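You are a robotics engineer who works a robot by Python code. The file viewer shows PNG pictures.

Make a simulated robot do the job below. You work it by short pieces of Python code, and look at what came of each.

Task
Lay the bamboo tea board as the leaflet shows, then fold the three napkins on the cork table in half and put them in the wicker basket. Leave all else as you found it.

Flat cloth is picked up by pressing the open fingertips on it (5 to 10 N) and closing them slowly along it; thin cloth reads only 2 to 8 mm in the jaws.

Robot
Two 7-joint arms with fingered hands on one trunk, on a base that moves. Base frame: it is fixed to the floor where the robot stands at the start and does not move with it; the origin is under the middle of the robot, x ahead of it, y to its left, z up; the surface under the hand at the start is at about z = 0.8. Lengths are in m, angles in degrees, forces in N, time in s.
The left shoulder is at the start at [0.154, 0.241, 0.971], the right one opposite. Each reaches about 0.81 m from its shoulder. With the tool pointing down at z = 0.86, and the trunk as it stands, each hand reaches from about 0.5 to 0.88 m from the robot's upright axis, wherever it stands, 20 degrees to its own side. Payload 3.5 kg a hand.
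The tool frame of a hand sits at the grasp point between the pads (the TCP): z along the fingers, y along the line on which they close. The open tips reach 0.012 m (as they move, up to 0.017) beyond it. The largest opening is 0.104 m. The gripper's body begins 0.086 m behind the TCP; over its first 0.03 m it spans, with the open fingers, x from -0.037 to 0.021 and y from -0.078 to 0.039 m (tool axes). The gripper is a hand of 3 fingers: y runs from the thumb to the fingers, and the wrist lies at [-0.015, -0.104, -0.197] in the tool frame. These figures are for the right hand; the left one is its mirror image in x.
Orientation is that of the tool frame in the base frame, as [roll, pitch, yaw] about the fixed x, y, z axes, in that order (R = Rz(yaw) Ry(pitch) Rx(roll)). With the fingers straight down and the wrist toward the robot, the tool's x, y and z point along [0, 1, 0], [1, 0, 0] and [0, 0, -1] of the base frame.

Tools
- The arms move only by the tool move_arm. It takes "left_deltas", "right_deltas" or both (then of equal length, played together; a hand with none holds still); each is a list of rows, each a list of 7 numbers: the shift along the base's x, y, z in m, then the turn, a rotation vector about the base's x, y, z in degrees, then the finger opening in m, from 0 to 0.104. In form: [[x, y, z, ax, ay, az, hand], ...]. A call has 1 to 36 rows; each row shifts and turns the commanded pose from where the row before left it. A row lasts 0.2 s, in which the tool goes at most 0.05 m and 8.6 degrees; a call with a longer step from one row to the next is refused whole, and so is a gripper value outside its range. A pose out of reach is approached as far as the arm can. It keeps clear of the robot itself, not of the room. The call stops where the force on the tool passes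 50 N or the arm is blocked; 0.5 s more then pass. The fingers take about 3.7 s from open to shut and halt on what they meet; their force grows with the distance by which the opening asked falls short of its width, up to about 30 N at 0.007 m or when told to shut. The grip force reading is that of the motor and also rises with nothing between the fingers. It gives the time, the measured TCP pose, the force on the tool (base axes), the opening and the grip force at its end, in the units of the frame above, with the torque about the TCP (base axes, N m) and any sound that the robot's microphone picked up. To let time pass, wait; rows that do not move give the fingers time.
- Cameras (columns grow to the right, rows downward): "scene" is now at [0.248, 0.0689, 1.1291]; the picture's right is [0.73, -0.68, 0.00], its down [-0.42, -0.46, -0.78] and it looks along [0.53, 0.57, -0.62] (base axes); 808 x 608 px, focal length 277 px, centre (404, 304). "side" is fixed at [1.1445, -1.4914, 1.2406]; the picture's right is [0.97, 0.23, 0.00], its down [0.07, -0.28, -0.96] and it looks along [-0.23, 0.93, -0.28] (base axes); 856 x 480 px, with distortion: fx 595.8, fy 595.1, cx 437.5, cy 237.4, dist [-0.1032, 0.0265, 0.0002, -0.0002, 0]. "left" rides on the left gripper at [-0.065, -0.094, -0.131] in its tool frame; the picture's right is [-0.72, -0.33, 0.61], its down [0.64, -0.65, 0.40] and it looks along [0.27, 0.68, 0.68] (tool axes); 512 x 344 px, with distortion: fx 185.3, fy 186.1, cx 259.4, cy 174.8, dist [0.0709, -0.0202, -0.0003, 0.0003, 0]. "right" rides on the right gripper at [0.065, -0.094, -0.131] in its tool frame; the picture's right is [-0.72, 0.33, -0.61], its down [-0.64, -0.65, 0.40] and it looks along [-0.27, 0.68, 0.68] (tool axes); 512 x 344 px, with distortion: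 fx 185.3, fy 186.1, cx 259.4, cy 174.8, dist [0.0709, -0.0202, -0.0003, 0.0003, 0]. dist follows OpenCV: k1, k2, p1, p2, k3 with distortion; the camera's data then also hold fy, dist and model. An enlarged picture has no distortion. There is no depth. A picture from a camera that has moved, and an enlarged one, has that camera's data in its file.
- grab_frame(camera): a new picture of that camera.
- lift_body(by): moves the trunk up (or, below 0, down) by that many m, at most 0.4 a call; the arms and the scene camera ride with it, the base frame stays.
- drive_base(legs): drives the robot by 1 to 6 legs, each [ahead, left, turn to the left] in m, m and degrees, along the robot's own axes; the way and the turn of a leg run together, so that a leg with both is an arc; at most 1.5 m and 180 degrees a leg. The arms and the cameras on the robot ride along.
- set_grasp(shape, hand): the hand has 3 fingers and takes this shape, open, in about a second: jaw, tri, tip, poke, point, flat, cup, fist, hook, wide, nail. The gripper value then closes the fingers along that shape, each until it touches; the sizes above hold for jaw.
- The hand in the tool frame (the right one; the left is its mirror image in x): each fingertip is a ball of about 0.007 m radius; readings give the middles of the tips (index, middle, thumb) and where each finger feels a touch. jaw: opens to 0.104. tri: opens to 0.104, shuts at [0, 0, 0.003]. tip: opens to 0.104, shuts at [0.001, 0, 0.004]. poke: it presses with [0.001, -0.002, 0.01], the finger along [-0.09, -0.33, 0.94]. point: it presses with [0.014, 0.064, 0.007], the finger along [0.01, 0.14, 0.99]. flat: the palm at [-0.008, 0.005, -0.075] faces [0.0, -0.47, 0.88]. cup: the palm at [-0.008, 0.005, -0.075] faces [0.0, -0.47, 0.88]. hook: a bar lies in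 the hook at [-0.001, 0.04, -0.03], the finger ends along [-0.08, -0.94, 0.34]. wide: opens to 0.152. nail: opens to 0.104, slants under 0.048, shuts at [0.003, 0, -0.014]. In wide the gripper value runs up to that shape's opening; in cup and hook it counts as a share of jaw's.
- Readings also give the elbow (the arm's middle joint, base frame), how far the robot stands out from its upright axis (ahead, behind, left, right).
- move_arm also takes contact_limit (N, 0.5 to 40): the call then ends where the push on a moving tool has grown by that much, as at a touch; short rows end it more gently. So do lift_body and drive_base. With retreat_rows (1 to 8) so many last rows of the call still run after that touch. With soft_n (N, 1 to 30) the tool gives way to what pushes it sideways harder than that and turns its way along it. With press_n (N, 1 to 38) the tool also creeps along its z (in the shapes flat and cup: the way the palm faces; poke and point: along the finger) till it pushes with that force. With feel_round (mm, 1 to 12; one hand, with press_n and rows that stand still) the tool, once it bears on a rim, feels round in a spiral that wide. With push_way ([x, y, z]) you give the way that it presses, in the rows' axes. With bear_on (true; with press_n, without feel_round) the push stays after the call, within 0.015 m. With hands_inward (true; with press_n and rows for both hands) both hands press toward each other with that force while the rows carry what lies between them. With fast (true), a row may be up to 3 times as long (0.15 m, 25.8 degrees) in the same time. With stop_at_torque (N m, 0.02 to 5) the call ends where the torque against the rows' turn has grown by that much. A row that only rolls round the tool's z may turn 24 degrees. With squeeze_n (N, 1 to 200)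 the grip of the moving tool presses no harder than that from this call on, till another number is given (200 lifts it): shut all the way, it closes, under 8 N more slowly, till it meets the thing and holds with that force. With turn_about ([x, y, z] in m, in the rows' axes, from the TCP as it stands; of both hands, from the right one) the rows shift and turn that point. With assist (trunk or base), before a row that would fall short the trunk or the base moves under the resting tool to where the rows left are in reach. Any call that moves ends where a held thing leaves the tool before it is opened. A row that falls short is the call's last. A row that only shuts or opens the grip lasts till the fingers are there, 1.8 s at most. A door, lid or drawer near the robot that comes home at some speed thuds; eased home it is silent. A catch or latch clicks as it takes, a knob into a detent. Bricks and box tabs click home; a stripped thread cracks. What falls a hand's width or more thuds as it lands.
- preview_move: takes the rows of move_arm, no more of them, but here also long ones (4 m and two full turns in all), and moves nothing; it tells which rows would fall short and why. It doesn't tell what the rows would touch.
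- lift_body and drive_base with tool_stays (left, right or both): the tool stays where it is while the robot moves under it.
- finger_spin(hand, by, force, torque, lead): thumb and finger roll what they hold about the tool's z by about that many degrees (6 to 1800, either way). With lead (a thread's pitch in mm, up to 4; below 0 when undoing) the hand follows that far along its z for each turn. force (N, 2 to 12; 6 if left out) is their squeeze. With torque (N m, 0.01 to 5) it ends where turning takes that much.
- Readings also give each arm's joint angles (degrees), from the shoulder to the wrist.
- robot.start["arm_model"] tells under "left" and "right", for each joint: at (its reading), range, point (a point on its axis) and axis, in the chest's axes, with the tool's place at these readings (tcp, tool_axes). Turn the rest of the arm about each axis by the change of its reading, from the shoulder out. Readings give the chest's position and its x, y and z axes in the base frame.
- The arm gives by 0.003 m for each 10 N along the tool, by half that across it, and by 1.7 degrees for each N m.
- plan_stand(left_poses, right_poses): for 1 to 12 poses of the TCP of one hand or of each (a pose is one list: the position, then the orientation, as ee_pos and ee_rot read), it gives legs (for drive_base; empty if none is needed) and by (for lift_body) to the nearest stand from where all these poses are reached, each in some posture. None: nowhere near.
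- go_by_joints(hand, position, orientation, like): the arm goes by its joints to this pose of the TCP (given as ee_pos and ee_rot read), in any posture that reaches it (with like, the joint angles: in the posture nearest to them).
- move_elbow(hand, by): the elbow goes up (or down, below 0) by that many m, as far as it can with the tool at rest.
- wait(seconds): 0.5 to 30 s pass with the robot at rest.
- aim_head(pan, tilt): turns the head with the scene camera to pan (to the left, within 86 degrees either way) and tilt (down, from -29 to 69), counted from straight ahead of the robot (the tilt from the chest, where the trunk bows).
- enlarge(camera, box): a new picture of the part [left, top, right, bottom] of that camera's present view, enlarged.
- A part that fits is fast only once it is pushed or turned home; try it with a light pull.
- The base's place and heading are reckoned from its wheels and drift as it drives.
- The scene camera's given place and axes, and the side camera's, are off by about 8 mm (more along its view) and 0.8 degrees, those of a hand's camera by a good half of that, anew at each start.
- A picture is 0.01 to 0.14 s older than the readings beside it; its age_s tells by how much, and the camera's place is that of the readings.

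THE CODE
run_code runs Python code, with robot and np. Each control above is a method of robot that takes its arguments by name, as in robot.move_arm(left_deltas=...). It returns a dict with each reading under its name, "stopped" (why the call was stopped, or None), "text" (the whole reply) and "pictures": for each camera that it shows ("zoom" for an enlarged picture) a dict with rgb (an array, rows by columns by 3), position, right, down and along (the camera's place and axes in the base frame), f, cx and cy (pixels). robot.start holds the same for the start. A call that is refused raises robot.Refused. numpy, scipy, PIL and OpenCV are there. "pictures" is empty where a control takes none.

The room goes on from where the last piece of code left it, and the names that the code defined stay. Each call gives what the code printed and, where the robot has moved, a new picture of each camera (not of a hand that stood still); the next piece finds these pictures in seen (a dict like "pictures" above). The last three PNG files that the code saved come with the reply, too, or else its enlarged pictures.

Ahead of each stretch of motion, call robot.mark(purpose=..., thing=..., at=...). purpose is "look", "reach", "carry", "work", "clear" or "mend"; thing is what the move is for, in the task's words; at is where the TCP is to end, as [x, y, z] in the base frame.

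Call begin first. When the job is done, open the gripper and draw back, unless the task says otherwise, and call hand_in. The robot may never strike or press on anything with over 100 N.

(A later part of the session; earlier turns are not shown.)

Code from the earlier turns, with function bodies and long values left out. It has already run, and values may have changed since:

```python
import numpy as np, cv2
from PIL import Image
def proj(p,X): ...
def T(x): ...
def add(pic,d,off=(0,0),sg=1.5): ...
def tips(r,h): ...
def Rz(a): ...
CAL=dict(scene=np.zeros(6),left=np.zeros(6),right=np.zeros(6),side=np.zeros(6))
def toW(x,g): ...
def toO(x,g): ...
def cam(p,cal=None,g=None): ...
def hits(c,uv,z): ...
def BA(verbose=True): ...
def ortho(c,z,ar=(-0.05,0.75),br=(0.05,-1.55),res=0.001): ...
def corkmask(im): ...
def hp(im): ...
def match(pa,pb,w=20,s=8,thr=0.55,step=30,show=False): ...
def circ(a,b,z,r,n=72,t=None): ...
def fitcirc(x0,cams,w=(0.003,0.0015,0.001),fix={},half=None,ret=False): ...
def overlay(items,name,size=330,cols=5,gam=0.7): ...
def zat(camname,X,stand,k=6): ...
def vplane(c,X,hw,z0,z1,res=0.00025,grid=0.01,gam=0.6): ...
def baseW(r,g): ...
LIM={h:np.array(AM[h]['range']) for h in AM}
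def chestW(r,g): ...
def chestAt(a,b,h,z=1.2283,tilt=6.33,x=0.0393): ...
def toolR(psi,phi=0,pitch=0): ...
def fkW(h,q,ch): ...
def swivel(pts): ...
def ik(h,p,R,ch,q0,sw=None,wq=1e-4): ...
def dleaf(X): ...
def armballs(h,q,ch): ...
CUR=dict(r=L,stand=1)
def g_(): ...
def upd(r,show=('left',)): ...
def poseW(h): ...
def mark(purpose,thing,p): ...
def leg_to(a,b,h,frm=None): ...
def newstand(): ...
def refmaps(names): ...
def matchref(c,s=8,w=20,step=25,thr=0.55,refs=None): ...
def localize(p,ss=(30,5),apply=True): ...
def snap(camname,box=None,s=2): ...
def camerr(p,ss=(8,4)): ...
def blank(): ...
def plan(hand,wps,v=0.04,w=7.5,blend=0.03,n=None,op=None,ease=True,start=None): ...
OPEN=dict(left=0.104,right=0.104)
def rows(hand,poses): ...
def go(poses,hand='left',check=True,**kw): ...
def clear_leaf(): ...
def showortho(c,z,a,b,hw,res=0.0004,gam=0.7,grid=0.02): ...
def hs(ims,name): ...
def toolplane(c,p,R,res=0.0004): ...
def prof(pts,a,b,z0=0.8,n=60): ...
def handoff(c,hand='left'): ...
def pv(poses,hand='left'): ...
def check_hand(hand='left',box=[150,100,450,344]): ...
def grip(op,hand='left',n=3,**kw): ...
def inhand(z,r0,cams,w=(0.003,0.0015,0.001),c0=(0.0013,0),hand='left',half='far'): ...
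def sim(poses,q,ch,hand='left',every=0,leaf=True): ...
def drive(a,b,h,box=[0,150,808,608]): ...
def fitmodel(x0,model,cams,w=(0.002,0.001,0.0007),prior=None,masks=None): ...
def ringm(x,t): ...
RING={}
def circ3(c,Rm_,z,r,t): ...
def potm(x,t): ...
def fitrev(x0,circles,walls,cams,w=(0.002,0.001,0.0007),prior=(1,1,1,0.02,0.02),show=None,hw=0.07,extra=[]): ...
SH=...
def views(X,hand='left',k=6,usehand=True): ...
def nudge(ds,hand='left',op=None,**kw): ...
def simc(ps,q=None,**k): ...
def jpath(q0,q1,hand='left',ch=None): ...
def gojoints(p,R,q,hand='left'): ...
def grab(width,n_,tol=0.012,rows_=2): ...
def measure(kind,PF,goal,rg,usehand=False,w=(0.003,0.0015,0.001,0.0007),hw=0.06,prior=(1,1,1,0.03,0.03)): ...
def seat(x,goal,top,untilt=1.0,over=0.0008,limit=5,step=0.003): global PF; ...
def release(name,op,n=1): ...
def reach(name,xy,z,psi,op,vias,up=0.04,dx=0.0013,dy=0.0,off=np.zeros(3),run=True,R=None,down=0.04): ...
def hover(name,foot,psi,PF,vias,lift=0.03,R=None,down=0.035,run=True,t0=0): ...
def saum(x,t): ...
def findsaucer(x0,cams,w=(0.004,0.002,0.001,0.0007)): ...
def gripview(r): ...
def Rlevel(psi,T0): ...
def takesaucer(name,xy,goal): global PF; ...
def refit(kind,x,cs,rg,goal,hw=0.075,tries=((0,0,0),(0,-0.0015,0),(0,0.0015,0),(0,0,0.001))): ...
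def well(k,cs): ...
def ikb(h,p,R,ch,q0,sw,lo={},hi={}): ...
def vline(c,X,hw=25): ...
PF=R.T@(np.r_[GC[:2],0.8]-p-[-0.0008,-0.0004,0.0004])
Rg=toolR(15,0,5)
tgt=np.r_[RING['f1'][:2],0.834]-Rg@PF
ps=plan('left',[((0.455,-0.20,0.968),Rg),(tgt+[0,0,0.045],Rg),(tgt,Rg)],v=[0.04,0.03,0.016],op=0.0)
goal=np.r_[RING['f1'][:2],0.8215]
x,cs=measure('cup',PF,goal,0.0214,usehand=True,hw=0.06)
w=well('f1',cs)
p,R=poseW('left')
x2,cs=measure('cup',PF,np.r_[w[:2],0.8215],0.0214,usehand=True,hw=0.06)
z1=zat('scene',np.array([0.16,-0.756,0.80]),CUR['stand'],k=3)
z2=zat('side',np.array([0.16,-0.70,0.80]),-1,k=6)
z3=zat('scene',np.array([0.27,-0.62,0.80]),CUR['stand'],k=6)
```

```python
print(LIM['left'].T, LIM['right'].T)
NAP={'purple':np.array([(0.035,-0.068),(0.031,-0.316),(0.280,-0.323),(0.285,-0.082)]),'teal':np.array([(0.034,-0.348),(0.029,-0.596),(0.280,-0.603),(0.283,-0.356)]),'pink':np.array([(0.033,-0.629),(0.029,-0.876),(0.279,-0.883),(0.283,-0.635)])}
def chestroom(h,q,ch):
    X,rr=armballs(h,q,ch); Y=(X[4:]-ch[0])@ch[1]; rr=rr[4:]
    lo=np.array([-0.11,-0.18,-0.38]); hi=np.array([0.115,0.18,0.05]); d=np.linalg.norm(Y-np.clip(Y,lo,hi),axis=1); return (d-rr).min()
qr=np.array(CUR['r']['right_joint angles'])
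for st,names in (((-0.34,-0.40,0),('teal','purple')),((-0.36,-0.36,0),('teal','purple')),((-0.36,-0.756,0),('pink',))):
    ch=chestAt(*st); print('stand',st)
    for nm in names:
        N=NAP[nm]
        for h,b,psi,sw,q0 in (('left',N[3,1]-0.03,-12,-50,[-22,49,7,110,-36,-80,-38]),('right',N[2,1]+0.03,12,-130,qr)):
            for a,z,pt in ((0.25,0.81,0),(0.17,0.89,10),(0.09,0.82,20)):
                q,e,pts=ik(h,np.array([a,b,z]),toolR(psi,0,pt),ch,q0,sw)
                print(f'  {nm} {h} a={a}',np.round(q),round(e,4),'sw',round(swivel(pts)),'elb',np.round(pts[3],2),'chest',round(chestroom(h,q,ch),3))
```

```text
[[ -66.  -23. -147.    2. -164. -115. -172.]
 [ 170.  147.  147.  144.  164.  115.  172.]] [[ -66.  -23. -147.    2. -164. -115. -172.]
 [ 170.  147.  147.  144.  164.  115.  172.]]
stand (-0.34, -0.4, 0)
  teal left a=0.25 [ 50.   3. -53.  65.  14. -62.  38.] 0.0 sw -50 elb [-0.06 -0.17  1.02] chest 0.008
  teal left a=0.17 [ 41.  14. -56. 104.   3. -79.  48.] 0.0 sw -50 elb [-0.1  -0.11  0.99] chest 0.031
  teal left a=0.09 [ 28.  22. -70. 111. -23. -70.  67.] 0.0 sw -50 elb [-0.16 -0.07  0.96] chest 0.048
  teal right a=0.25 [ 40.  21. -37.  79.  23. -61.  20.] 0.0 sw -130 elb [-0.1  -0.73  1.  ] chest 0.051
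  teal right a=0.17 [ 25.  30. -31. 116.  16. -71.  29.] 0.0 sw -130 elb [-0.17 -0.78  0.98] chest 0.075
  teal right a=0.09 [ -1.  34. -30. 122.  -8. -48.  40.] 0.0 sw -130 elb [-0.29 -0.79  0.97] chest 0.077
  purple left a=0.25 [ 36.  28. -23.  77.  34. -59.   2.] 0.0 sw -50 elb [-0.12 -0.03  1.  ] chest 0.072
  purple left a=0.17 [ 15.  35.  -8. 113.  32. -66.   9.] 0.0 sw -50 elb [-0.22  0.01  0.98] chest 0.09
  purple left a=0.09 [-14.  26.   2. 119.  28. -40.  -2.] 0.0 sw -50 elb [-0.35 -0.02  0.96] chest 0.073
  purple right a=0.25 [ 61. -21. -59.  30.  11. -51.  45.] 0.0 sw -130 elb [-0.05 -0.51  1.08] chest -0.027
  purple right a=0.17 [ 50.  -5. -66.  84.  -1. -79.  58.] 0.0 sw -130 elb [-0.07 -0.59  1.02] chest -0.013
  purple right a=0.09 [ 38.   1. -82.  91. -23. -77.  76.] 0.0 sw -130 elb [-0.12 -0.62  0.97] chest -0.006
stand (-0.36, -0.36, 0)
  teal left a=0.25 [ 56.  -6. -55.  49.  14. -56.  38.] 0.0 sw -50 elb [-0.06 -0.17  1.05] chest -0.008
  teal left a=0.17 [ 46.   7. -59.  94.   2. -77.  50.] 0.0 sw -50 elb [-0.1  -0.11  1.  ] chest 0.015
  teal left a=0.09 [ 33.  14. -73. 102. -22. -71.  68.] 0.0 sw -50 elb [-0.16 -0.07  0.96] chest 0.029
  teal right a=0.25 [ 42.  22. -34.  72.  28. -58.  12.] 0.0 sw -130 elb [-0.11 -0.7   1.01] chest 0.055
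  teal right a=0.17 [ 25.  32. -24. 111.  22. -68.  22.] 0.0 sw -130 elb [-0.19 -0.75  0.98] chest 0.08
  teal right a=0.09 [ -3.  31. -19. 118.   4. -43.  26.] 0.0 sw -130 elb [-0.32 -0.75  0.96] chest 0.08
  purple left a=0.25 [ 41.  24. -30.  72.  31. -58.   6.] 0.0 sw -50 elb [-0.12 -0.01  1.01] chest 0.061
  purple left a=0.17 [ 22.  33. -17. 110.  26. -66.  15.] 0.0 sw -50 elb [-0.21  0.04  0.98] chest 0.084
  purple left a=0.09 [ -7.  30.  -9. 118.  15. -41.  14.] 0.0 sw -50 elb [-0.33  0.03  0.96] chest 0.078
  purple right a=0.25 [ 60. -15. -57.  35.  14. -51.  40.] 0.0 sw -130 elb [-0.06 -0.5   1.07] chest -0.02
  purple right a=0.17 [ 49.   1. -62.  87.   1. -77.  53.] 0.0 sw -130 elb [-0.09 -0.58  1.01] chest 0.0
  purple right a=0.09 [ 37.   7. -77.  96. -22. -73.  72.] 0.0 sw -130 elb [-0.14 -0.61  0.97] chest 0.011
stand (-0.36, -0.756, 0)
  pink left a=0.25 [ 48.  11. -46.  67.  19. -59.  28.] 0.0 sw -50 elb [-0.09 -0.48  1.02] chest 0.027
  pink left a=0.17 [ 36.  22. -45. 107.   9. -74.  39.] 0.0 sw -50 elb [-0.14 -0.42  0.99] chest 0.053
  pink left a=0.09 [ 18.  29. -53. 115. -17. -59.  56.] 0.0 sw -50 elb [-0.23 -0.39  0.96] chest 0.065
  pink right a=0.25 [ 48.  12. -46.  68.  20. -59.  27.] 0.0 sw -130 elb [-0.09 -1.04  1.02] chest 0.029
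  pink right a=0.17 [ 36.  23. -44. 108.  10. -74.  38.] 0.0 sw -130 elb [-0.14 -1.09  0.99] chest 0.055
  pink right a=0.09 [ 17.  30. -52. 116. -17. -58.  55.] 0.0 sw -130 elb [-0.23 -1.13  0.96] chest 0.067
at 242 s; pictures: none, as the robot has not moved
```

```python
b0=baseW(CUR['r'],g_()); ch=chestW(CUR['r'],g_())
def rob(p,b=None):
    b=baseW(CUR['r'],g_()) if b is None else b
    return Rz(np.radians(b[2]))@np.array(p,float)+[b[0],b[1],0]
p,R=poseW('left'); up=p+[-0.01,-0.02,0.10]
psL=plan('left',[(p+[0,0,0.04],R),(up,R)],v=[0.02,0.035],op=0.078); q1=simc(psL); print(len(psL))
PL=rob([0.52,0.11,0.97]); RL=toolR(b0[2]-12); PR=rob([0.52,-0.11,0.97]); RR_=toolR(b0[2]+12)
for sw in (-30,-40,-50):
    q2,e,pts=ik('left',PL,RL,ch,[36,22,-45,107,9,-74,39],sw); print(sw,np.round(q2),e,chestroom('left',q2,ch)); jpath(q1,q2)
psR=plan('right',[(PR,RR_)],v=0.04,n=len(psL)); print(np.round(PL,3),np.round(PR,3))
qR=sim(psR,CUR['r']['right_joint angles'],ch,hand='right'); print(np.abs(np.array(rows('right',psR))).max(0))
def drivecheck(legs,qs,b0=None):
    b0=baseW(CUR['r'],g_()) if b0 is None else b0; c0=chestAt(0,0,0); A=[armballs(h,q,c0) for h,q in qs.items()]
    T=[fkW(h,q,c0)[0]+np.array([[0,0.06,0.004],[0,-0.06,0.004]])@fkW(h,q,c0)[1].T for h,q in qs.items()]
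    Xr=np.vstack([a[0] for a in A]+T); rr=np.r_[np.concatenate([a[1] for a in A]),np.full(2*len(T),0.015)]
    x=np.array(b0,float); room=9; amax=-9; bmax=-9; Amax=-9
    for lg in legs:
        for i in range(50):
            x[:2]+=(Rz(np.radians(x[2]+lg[2]/100))@[lg[0]/50,lg[1]/50,0])[:2]; x[2]+=lg[2]/50
            X=Xr@Rz(np.radians(x[2])).T+[x[0],x[1],0]; room=min(room,(dleaf(X)-rr).min()); amax=max(amax,x[0]); bmax=max(bmax,(X[:,1]+rr).max()); Amax=max(Amax,(X[:,0]+rr).max())
    print('end',np.round(x,3),'leaf room',round(room,3),'axis amax',round(amax,3),'arms max b',round(bmax,3),'max a',round(Amax,3))
drivecheck([leg_to(-0.36,-0.756,0)],{'left':q2,'right':qR})
```

```text
sim end q [ 100.  125. -105.  102.   54.  -47.   50.] sw 6 err 0.0 leaf 0.677 max b -0.056 min elbow z 1.183
7
-30 [ 61.  32. -58. 110.  36. -86.  50.] 7.132211235785417e-07 0.07713429871652613
   dev 0.151 tcp zmin 0.964 lowest 0.943 leaf 0.183 amax 0.58 mid [[0.51, -0.32, 1.0], [0.49, -0.52, 0.99], [0.39, -0.69, 0.97]]
-40 [ 54.  27. -48. 110.  31. -91.  43.] 6.530088650244946e-07 0.06663653832817626
   dev 0.158 tcp zmin 0.964 lowest 0.943 leaf 0.183 amax 0.58 mid [[0.51, -0.33, 1.0], [0.49, -0.53, 0.99], [0.38, -0.7, 0.97]]
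-50 [ 48.  21. -40. 110.  25. -95.  35.] 6.236864694619475e-07 0.05355271741391999
   dev 0.166 tcp zmin 0.964 lowest 0.943 leaf 0.183 amax 0.59 mid [[0.52, -0.34, 1.01], [0.49, -0.55, 1.0], [0.38, -0.72, 0.97]]
[ 0.242 -0.813  0.97 ] [ 0.094 -0.976  0.97 ]
sim end q [ 47.  20. -37. 110.  24. -96.  33.] sw -127 err 0.0 leaf 0.143 max b -0.707 min elbow z 1.018
[0.0312 0.0344 0.0019 0.0257 0.0083 4.2248 0.104 ]
end [-0.36  -0.756 -0.005] leaf room 0.071 axis amax -0.222 arms max b -0.352 max a 0.293
at 242 s; pictures: none, as the robot has not moved
```

```python
def go2(pl,pr,check=True,**kw):
    a=rows('left',pl); b=rows('right',pr)
    if check:
        t=robot.preview_move(left_deltas=a,right_deltas=b)['text']
        if not t.startswith('every row is in reach'): print('PREVIEW:',t); raise RuntimeError('not in reach')
    r=robot.move_arm(left_deltas=a,right_deltas=b,**kw); OPEN['left']=pl[-1][2]; OPEN['right']=pr[-1][2]; return upd(r,('left','right'))
psR=plan('right',[(PR,RR_)],v=0.04,n=len(psL),op=0.104)
mark('clear','green cup',up); go2(psL,psR)
x3=fitrev([0.4483,-0.1382,0.822,0,0],*SH['cup'],views(np.array([0.4483,-0.1382,0.84]),usehand=True)[:2],w=(0.002,0.001,0.0007),prior=(1,1,1,0.03,0.03),show='z1.png',hw=0.07)
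```

```text
t=244.0 stopped=None base=[ -0.218  -0.545 -42.165] chestz=1.2284
 left: p=[ 0.4397 -0.1602  0.9636] psi=14.8 z=[ 0.078  0.021 -0.997] F=[ 0.2  0.  -0.3] M=[-0.03, 0.04, 0.0] open=0.0784 grip=0.0
   q=[100.7, 125.0, -105.3, 101.8, 54.2, -47.4, 49.4] elb=[ 0.054 -0.111  1.207] sw=6 tips=[[-0.0062, 0.0463, 0.0036], [0.0107, 0.0454, 0.0041], [0.0003, -0.047, 0.0031]]
 right: p=[ 0.0943 -0.9756  0.9696] psi=-30.2 z=[ 0.001 -0.002 -1.   ] F=[-0.5  0.3 -0.4] M=[-0.03, -0.13, 0.0] open=0.1036 grip=0.0
   q=[46.9, 19.9, -37.9, 110.3, 23.8, -95.7, 33.2] elb=[-0.241 -0.964  1.021] sw=-128 tips=[[0.0058, 0.0567, 0.0033], [-0.0111, 0.0587, 0.0045], [-0.0001, -0.0597, 0.002]]
  left joints allow a turn about the tool's z of: [20.0, -150.0] | right joints allow a turn about the tool's z of: [40.0, -150.0]
fit [ 0.4479 -0.1386  0.8213] tilt [-0.3 -0.2] med 0.17 n 462
at 244 s; pictures: scene, right, left, side, z1.png
```

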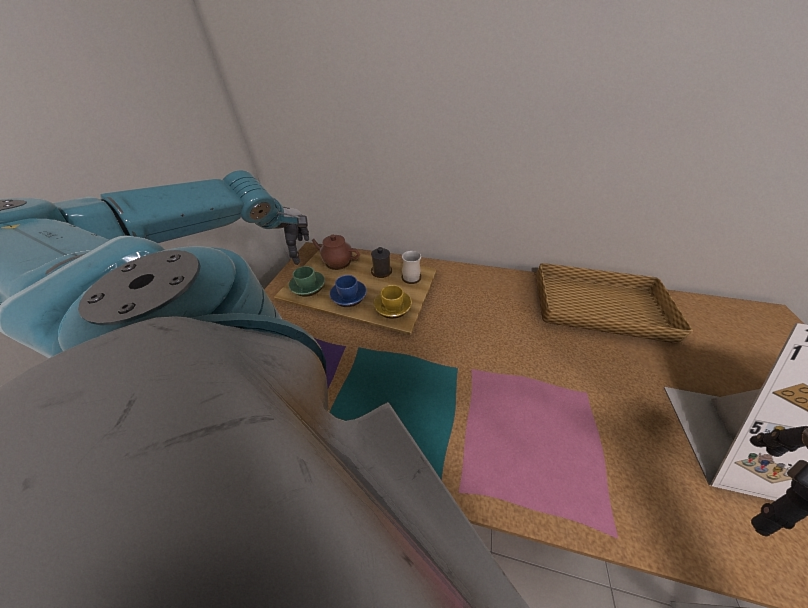

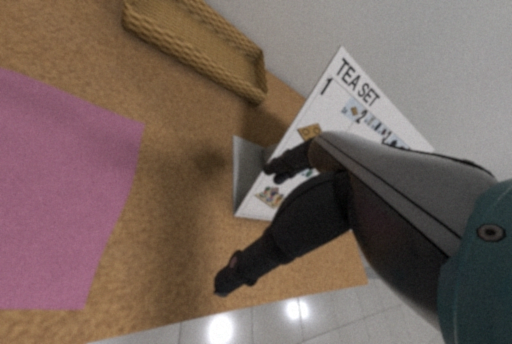

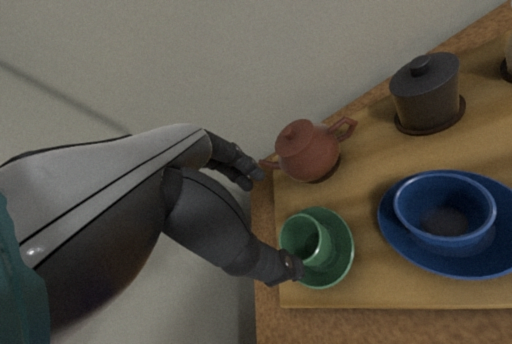

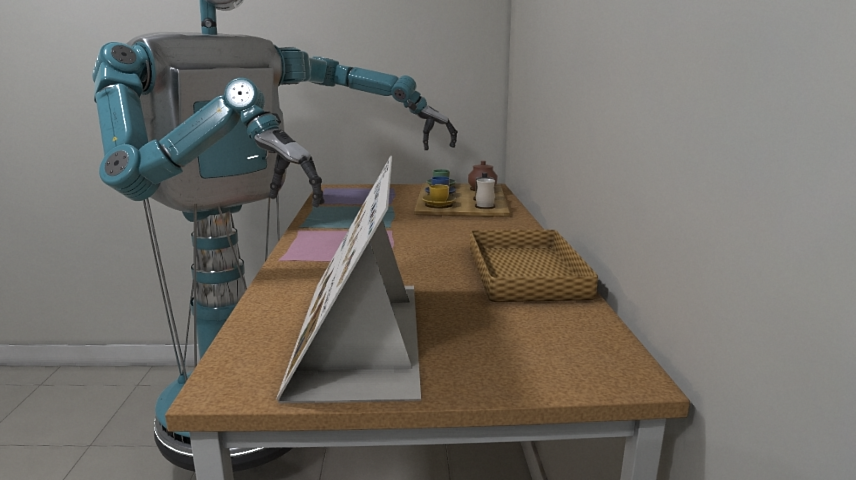

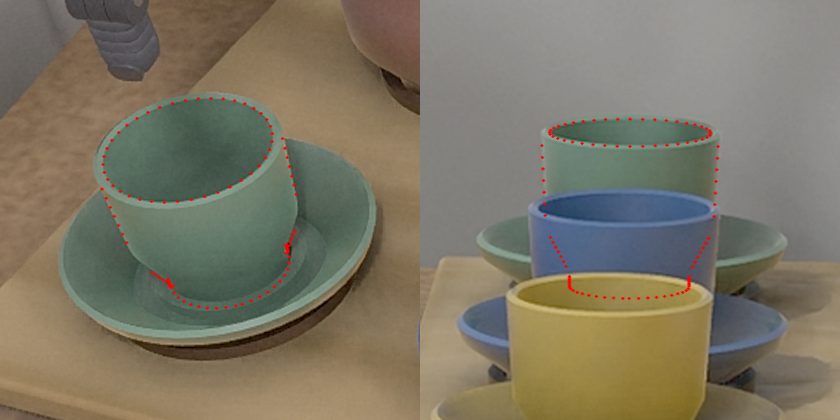

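```python
z1=robot.enlarge(camera='scene',box=[265,215,445,350])['pictures']['zoom']; Image.fromarray(z1['rgb']).save('z1.png')
z2=robot.enlarge(camera='left',box=[240,40,512,330])['pictures']['zoom']; Image.fromarray(z2['rgb']).save('z2.png')
import os; print([f for f in os.listdir('.') if f.endswith('.png')])
```

```text
['z0.png', 'z3.png', 'z1.png', 'z2.png']
at 244 s; pictures: z1.png, z2.png
```

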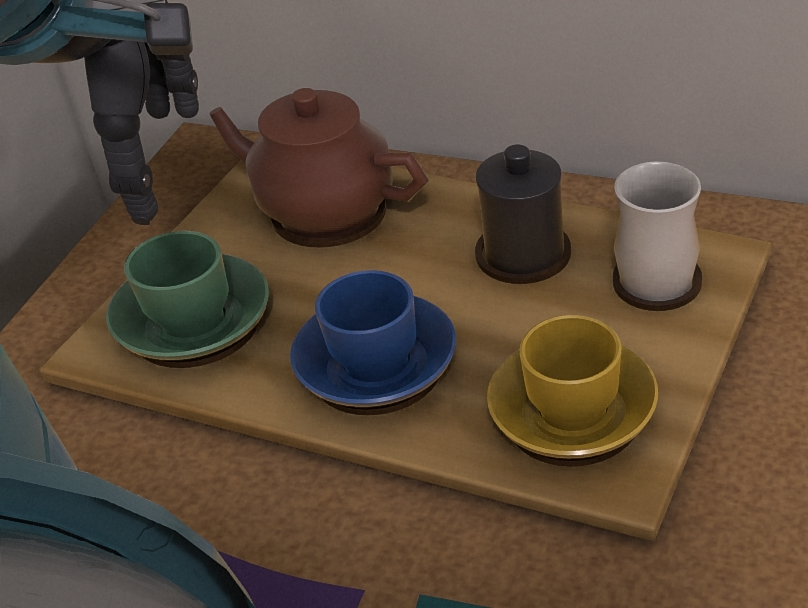

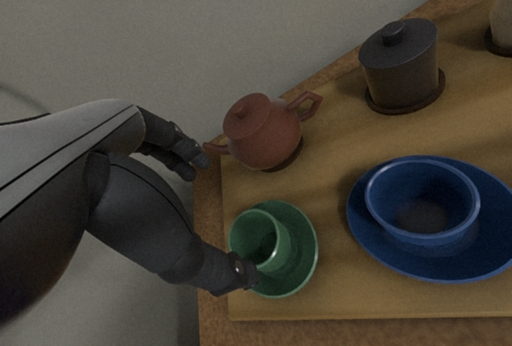

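```python
ch=chestW(CUR['r'],g_())
q2,e,pts=ik('left',PL,RL,ch,[36,22,-45,107,9,-74,39],-48); jpath(CUR['r']['left_joint angles'],q2)
mark('reach','pink napkin',PL)
gojoints(PL,RL,q2)
r=robot.set_grasp(shape='jaw',hand='left'); CUR['r']=r; OPEN['left']=0.104
drivecheck([leg_to(-0.36,-0.756,0)],{'left':r['left_joint angles'],'right':r['right_joint angles']})
mark('reach','pink napkin',np.array([0.16,-0.646,0.97]))
lg=leg_to(-0.36,-0.756,0); r=robot.drive_base(legs=[lg]); newstand(); CUR['r']=r; print(lg,r['stopped'])
r=robot.aim_head(pan=0,tilt=45); CUR['r']=r
H=snap('scene',[0,100,808,608],2); localize(H); blank(); upd(r,('left','right'))
```

```text
dev 0.164 tcp zmin 0.964 lowest 0.943 leaf 0.183 amax 0.59 mid [[0.52, -0.33, 1.01], [0.49, -0.54, 1.0], [0.38, -0.71, 0.97]]
t=247.6 stopped=None base=[ -0.218  -0.545 -42.165] chestz=1.2293
 left: p=[ 0.2414 -0.8118  0.9697] psi=-54.2 z=[ 0.     0.002 -1.   ] F=[-0.3  0.3 -0.1] M=[-0.04, -0.03, 0.02] open=0.0784 grip=0.1
   q=[48.7, 22.0, -40.8, 110.4, 25.8, -94.6, 36.0] elb=[ 0.207 -0.476  1.03 ] sw=-49 tips=[[-0.0062, 0.0463, 0.0036], [0.0107, 0.0454, 0.0041], [0.0003, -0.047, 0.0031]]
end [-0.36  -0.756 -0.005] leaf room 0.071 axis amax -0.222 arms max b -0.352 max a 0.293
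[-0.0583, -0.2537, 42.16] None
localize n 142 inl 138 med 0.16 span [0.625 1.45 ] base [-0.3605 -0.7508  0.2853] change [-0.001  -0.0018  0.5499]
t=252.7 stopped=None base=[-0.361 -0.751  0.285] chestz=1.2293
 left: p=[ 0.1602 -0.6413  0.97  ] psi=-11.7 z=[-0.001  0.004 -1.   ] F=[-1.   0.1 -0.5] M=[-0.03, -0.16, 0.02] open=0.0991 grip=0.0
   q=[48.8, 22.1, -40.8, 110.3, 25.9, -94.6, 36.0] elb=[-0.093 -0.416  1.03 ] sw=-49 tips=[[-0.0068, 0.0594, 0.0029], [0.0108, 0.059, 0.0032], [-0.0003, -0.0587, 0.0025]]
 right: p=[ 0.1611 -0.8617  0.9699] psi=12.2 z=[ 0.    -0.002 -1.   ] F=[ 0.1  0.2 -0.5] M=[0.0, -0.01, 0.0] open=0.1036 grip=0.0
   q=[46.8, 19.9, -37.9, 110.3, 23.8, -95.6, 33.2] elb=[-0.094 -1.079  1.022] sw=-128 tips=[[0.0058, 0.0567, 0.0033], [-0.0111, 0.0587, 0.0045], [-0.0001, -0.0597, 0.002]]
at 253 s; pictures: scene, right, left, side, z0.png
```

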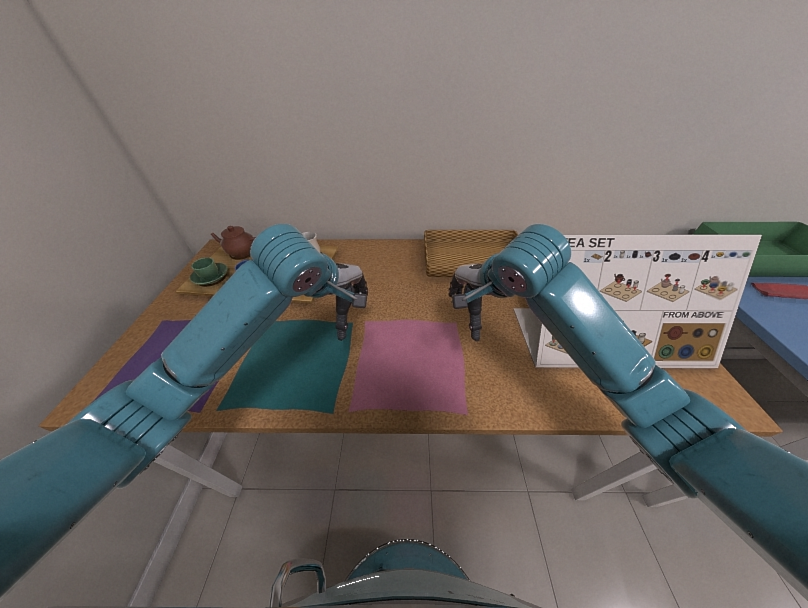

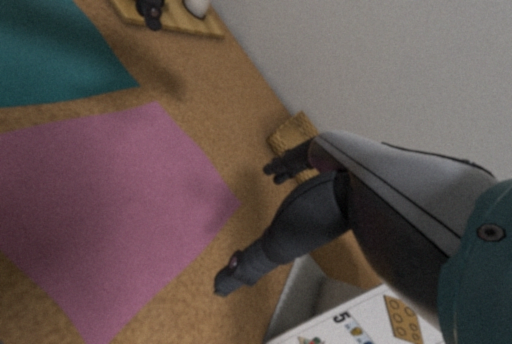

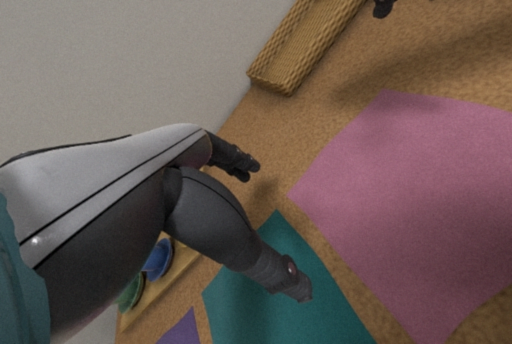

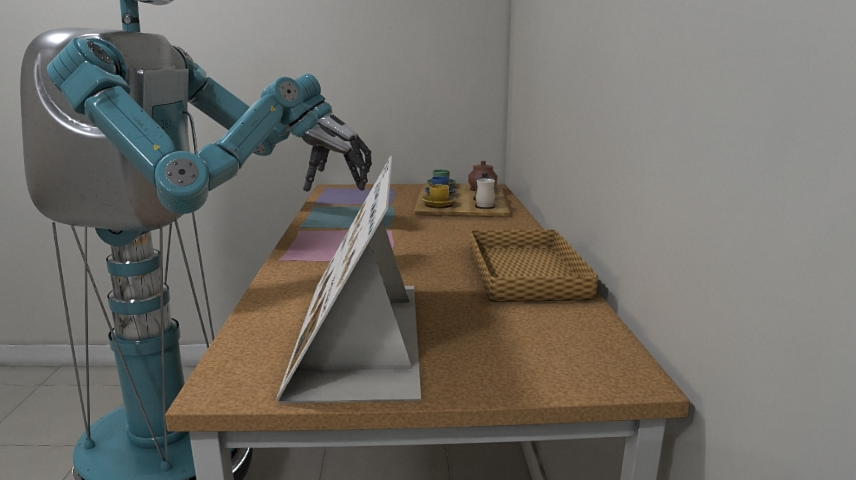

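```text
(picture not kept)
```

```python
print(CAL.keys())
z=zat('scene',np.array([0.16,-0.756,0.80]),CUR['stand'],k=4); c=cam(z)
im=showortho(c,0.801,0.16,-0.76,0.18,res=0.0005); Image.fromarray(im).save('z1.png')
def tipsW(h): return np.array([toW(t,g_()) for t in tips(CUR['r'],h)])
def showtips(name='z2.png',k=6,cams=('scene','side'),hands=('left','right')):
    ims=[]
    for cn in cams:
        X=np.mean([poseW(h)[0] for h in hands],0); z=zat(cn,X,-1 if cn=='side' else CUR['stand'],k=k if cn=='side' else 4); c=cam(z); im=z['rgb'].copy()
        for h in hands:
            for t in tipsW(h):
                u,v=proj(c,t)[0]; rad=0.007*c['f']/((t-c['position'])@c['along']); cv2.circle(im,(int(u),int(v)),int(rad),(255,0,0) if h=='left' else (0,255,0),1)
        ims.append(im)
    hs(ims,name)
showtips()
```

```text
dict_keys(['scene', 'left', 'right', 'side'])
at 253 s; pictures: z1.png, z2.png
```

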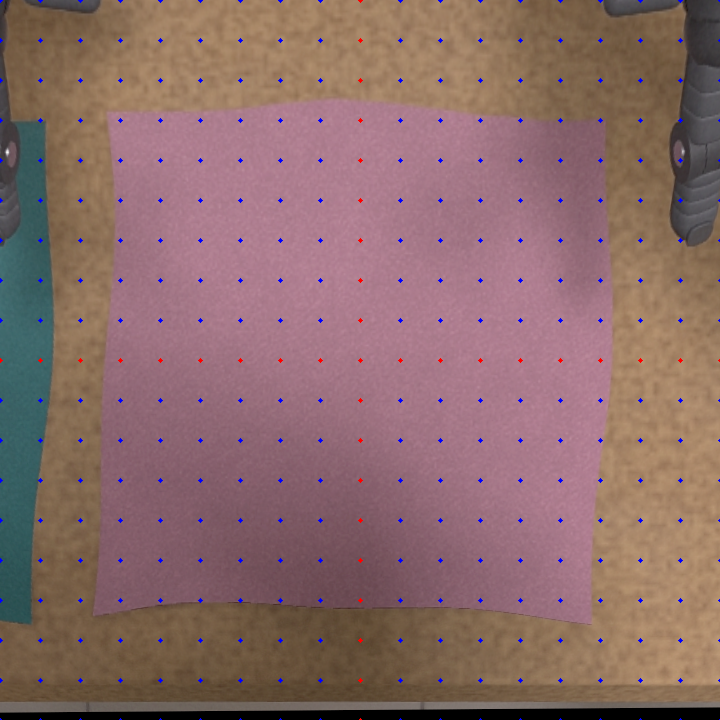

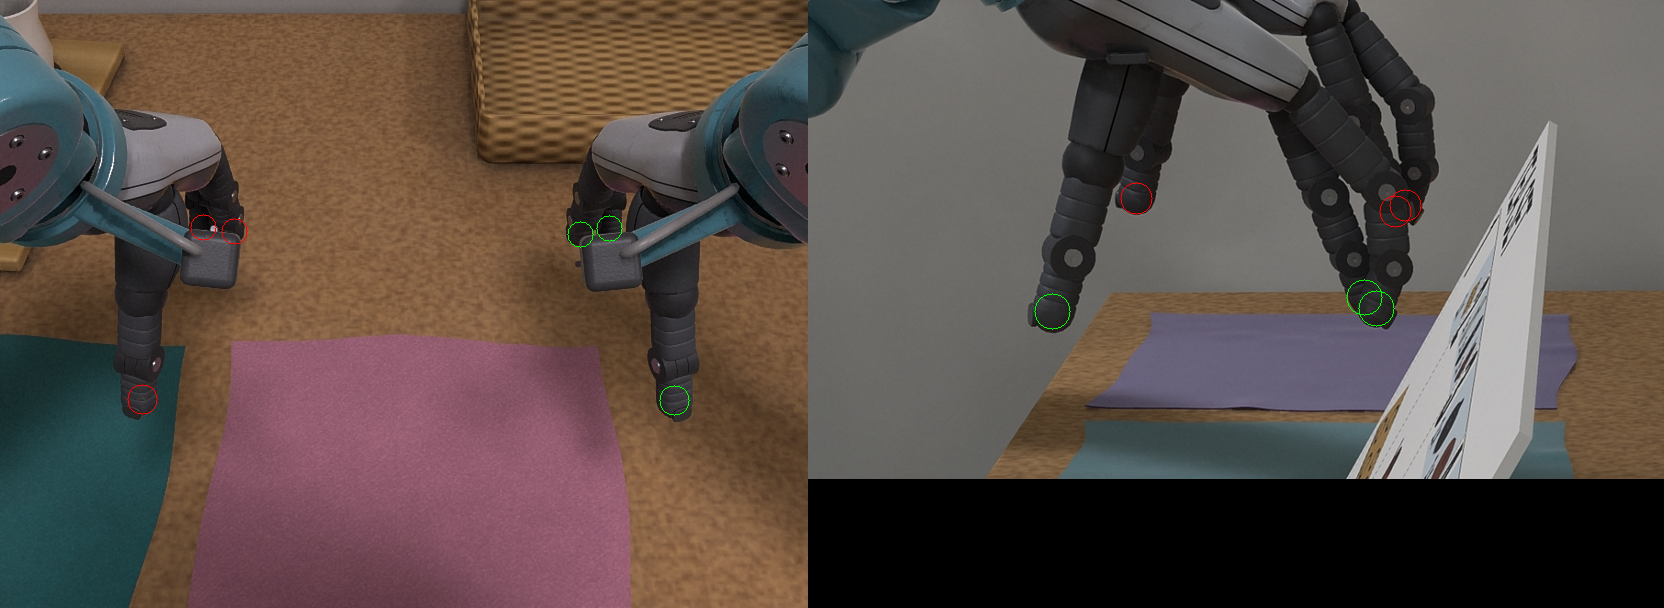

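```python
def plan2(wl,wr,v=0.04,**kw):
    a=plan('left',wl,v=v,**kw); b=plan('right',wr,v=v,**kw); n=max(len(a),len(b)); kw.pop('n',None)
    return plan('left',wl,v=v,n=n,**kw),plan('right',wr,v=v,n=n,**kw)
def sim2(pl,pr):
    ch=chestW(CUR['r'],g_()); return sim(pl,CUR['r']['left_joint angles'],ch,'left'),sim(pr,CUR['r']['right_joint angles'],ch,'right')
OP=0.048; hw=OP/2+0.007
RLp=toolR(-6); RRp=toolR(6)
tl=np.array([0.284-0.008-hw,-0.636-0.028,0.816]); tr=np.array([0.280-0.008-hw,-0.883+0.028,0.816])
pl,pr=plan2([(tl+[0,0,0.04],RLp),(tl,RLp)],[(tr+[0,0,0.04],RRp),(tr,RRp)],v=[0.026,0.014],op=OP); sim2(pl,pr); print(len(pl))
mark('reach','pink napkin',tl); go2(pl,pr)
def look(X,k=4,ks=6,hands=('left','right'),name='z1.png'):
    a=zat('scene',X,CUR['stand'],k); b=zat('side',X,-1,ks); hs([a['rgb'],b['rgb']],name)
    if hands: hs([robot.enlarge(camera=h,box=[150,90,450,320] if h=='left' else [62,90,362,320])['pictures']['zoom']['rgb'] for h in hands],'z2.png')
    return cam(a),cam(b)
look(np.array([0.2,-0.758,0.82]));
```

```text
sim end q [ 48.  10. -47.  70.  14. -63.  36.] sw -51 err 0.0 leaf 0.312 max b -0.362 min elbow z 1.015
sim end q [ 45.  11. -43.  73.  13. -65.  33.] sw -126 err 0.0 leaf 0.138 max b -0.772 min elbow z 1.006
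12
t=255.5 stopped=None base=[-0.361 -0.751  0.285] chestz=1.2293
 left: p=[ 0.2451 -0.6635  0.8159] psi=-6.1 z=[ 0.002  0.002 -1.   ] F=[-0.5 -0.3 -0.5] M=[0.02, -0.08, 0.05] open=0.0484 grip=0.0
   q=[47.2, 9.8, -46.0, 69.9, 13.8, -63.5, 35.1] elb=[-0.09  -0.481  1.013] sw=-52 tips=[[-0.006, 0.0309, 0.0045], [0.0115, 0.032, 0.0029], [0.0005, -0.0319, 0.0025]]
 right: p=[ 0.2412 -0.8546  0.8161] psi=6.0 z=[-0.002 -0.    -1.   ] F=[ 0.1  0.1 -0.3] M=[0.0, 0.01, 0.03] open=0.0473 grip=0.1
   q=[44.6, 10.7, -42.0, 72.8, 12.8, -64.9, 32.6] elb=[-0.097 -1.031  1.005] sw=-125 tips=[[0.0063, 0.0312, 0.0048], [-0.0111, 0.0312, 0.003], [0.0002, -0.0314, 0.0034]]
  left joints allow a turn about the tool's z of: [70.0, -60.0] | right joints allow a turn about the tool's z of: [70.0, -70.0]
at 255 s; pictures: scene, right, left, side, z1.png, z2.png
```

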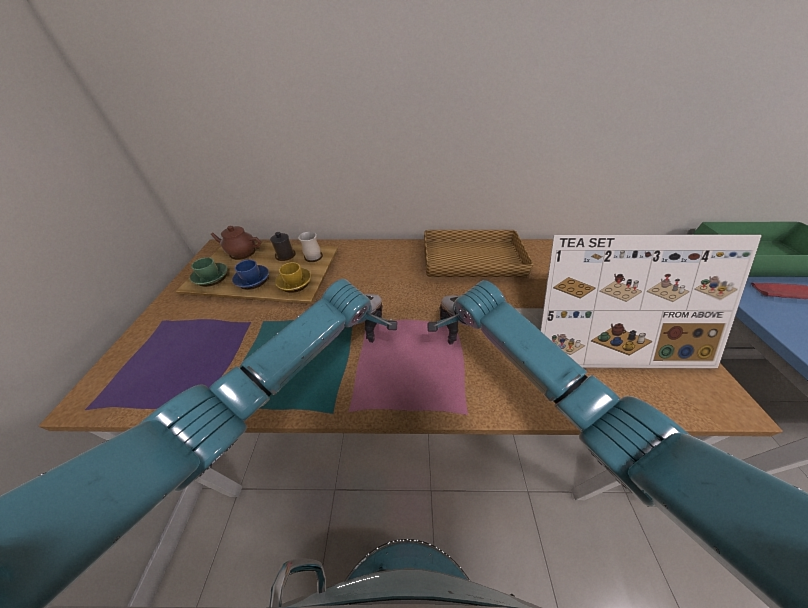

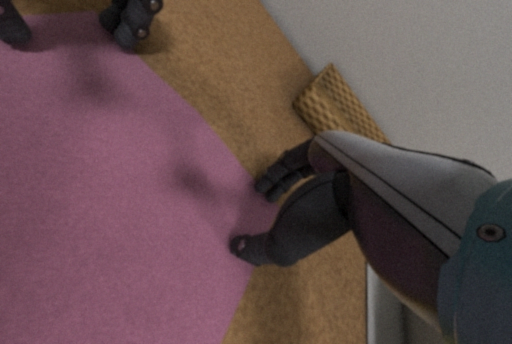

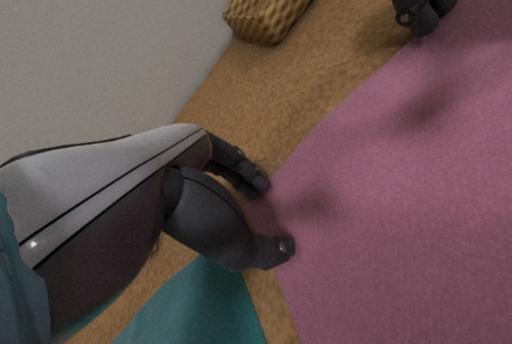

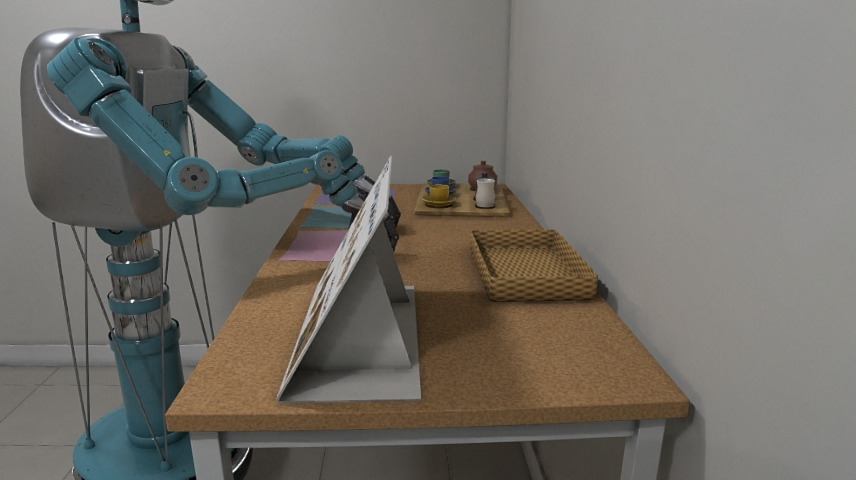

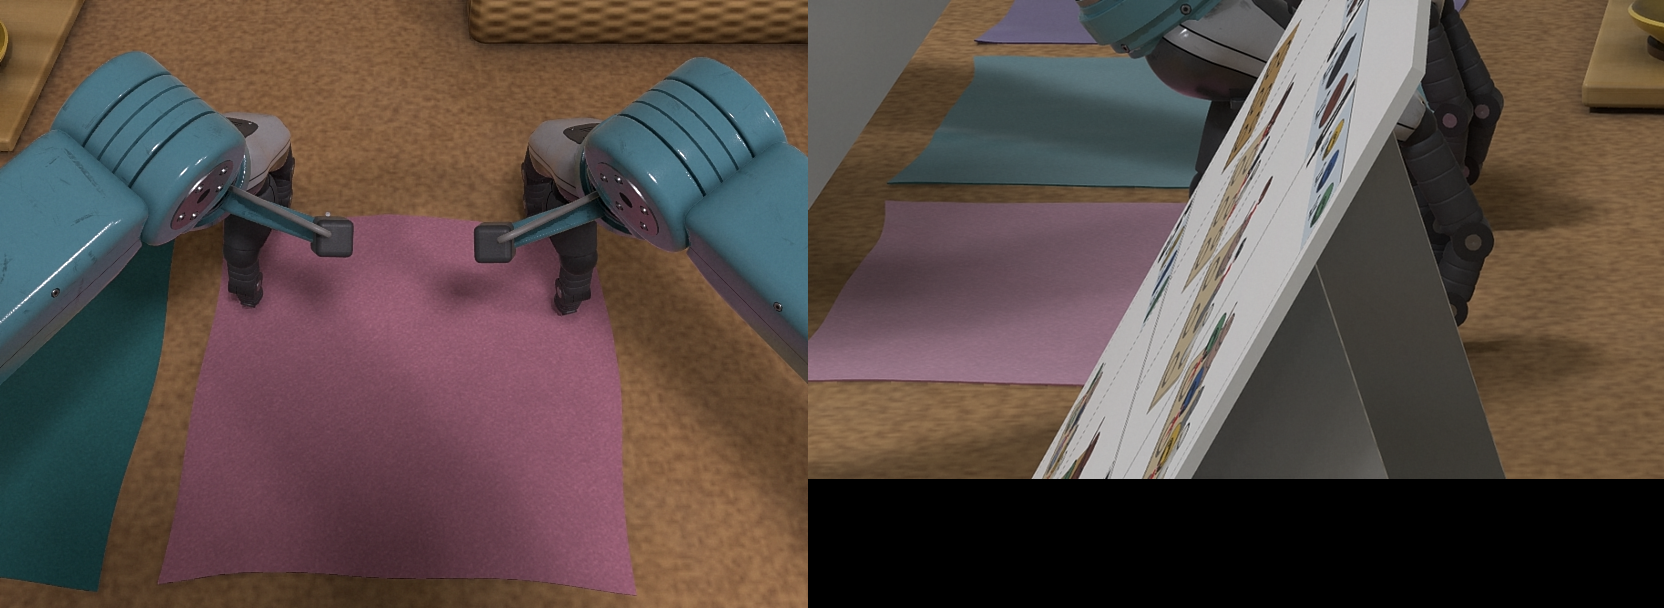

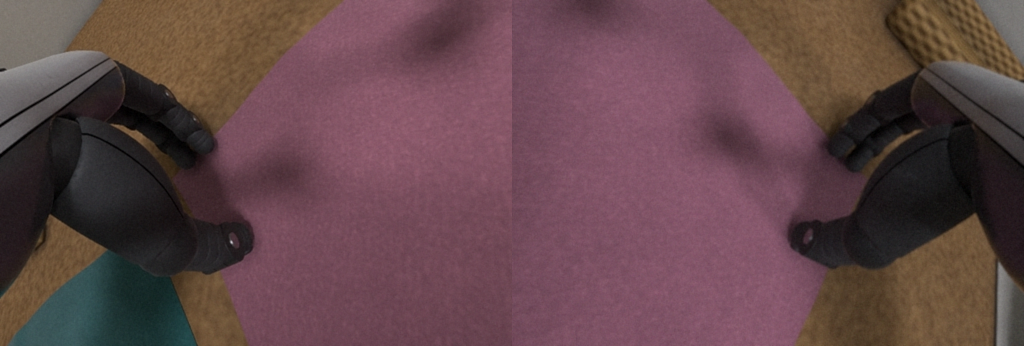

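```python
def pinch2(op,N=7,sq=15,still=5,step=0.004):
    seq=[op]*still+[round(float(max(o,0)),4) for o in np.arange(op-step,-step/2,-step)]
    if seq[-1]>0: seq.append(0.0)
    rw=[[0,0,0,0,0,0,o] for o in seq+[0.0]]
    r=robot.move_arm(left_deltas=rw,right_deltas=rw,press_n=N,squeeze_n=sq); OPEN['left']=OPEN['right']=0.0; return upd(r,('left','right'))
mark('work','pink napkin',tl-[0,0,0.005]); pinch2(OP)
look(np.array([0.2,-0.758,0.82]));
```

```text
t=259.6 stopped=stopped in row 11 (left hand): the held thing left the tool; the commanded pose is now the measured one base=[-0.361 -0.751  0.285] chestz=1.2292
 left: p=[ 0.247 -0.664  0.811] psi=-6.1 z=[ 0.01  -0.003 -1.   ] F=[-0.2  0.5  0.4] M=[-0.08, -0.16, -0.03] open=0.0171 grip=14.8
   q=[47.0, 9.5, -45.9, 68.8, 13.2, -62.0, 35.2] elb=[-0.09  -0.483  1.012] sw=-52 tips=[[-0.0056, 0.0102, 0.0023], [0.011, 0.015, 0.0027], [-0.0006, -0.0073, 0.0004]]
 right: p=[ 0.2427 -0.8538  0.8112] psi=6.1 z=[ 0.007  0.002 -1.   ] F=[0.7 0.6 1.4] M=[-0.02, -0.12, 0.0] open=0.0216 grip=13.2
   q=[44.3, 10.5, -42.0, 71.9, 12.3, -63.3, 32.7] elb=[-0.098 -1.029  1.004] sw=-125 tips=[[0.0066, 0.0119, 0.0025], [-0.0109, 0.0178, 0.0032], [0.0013, -0.006, 0.0001]]
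  left joints allow a turn about the tool's z of: [70.0, -60.0] | right joints allow a turn about the tool's z of: [70.0, -70.0] | stopped in row 11 (left hand): the held thing left the tool; the commanded pose is now the measured one
at 260 s; pictures: scene, right, left, side, z1.png, z2.png
```

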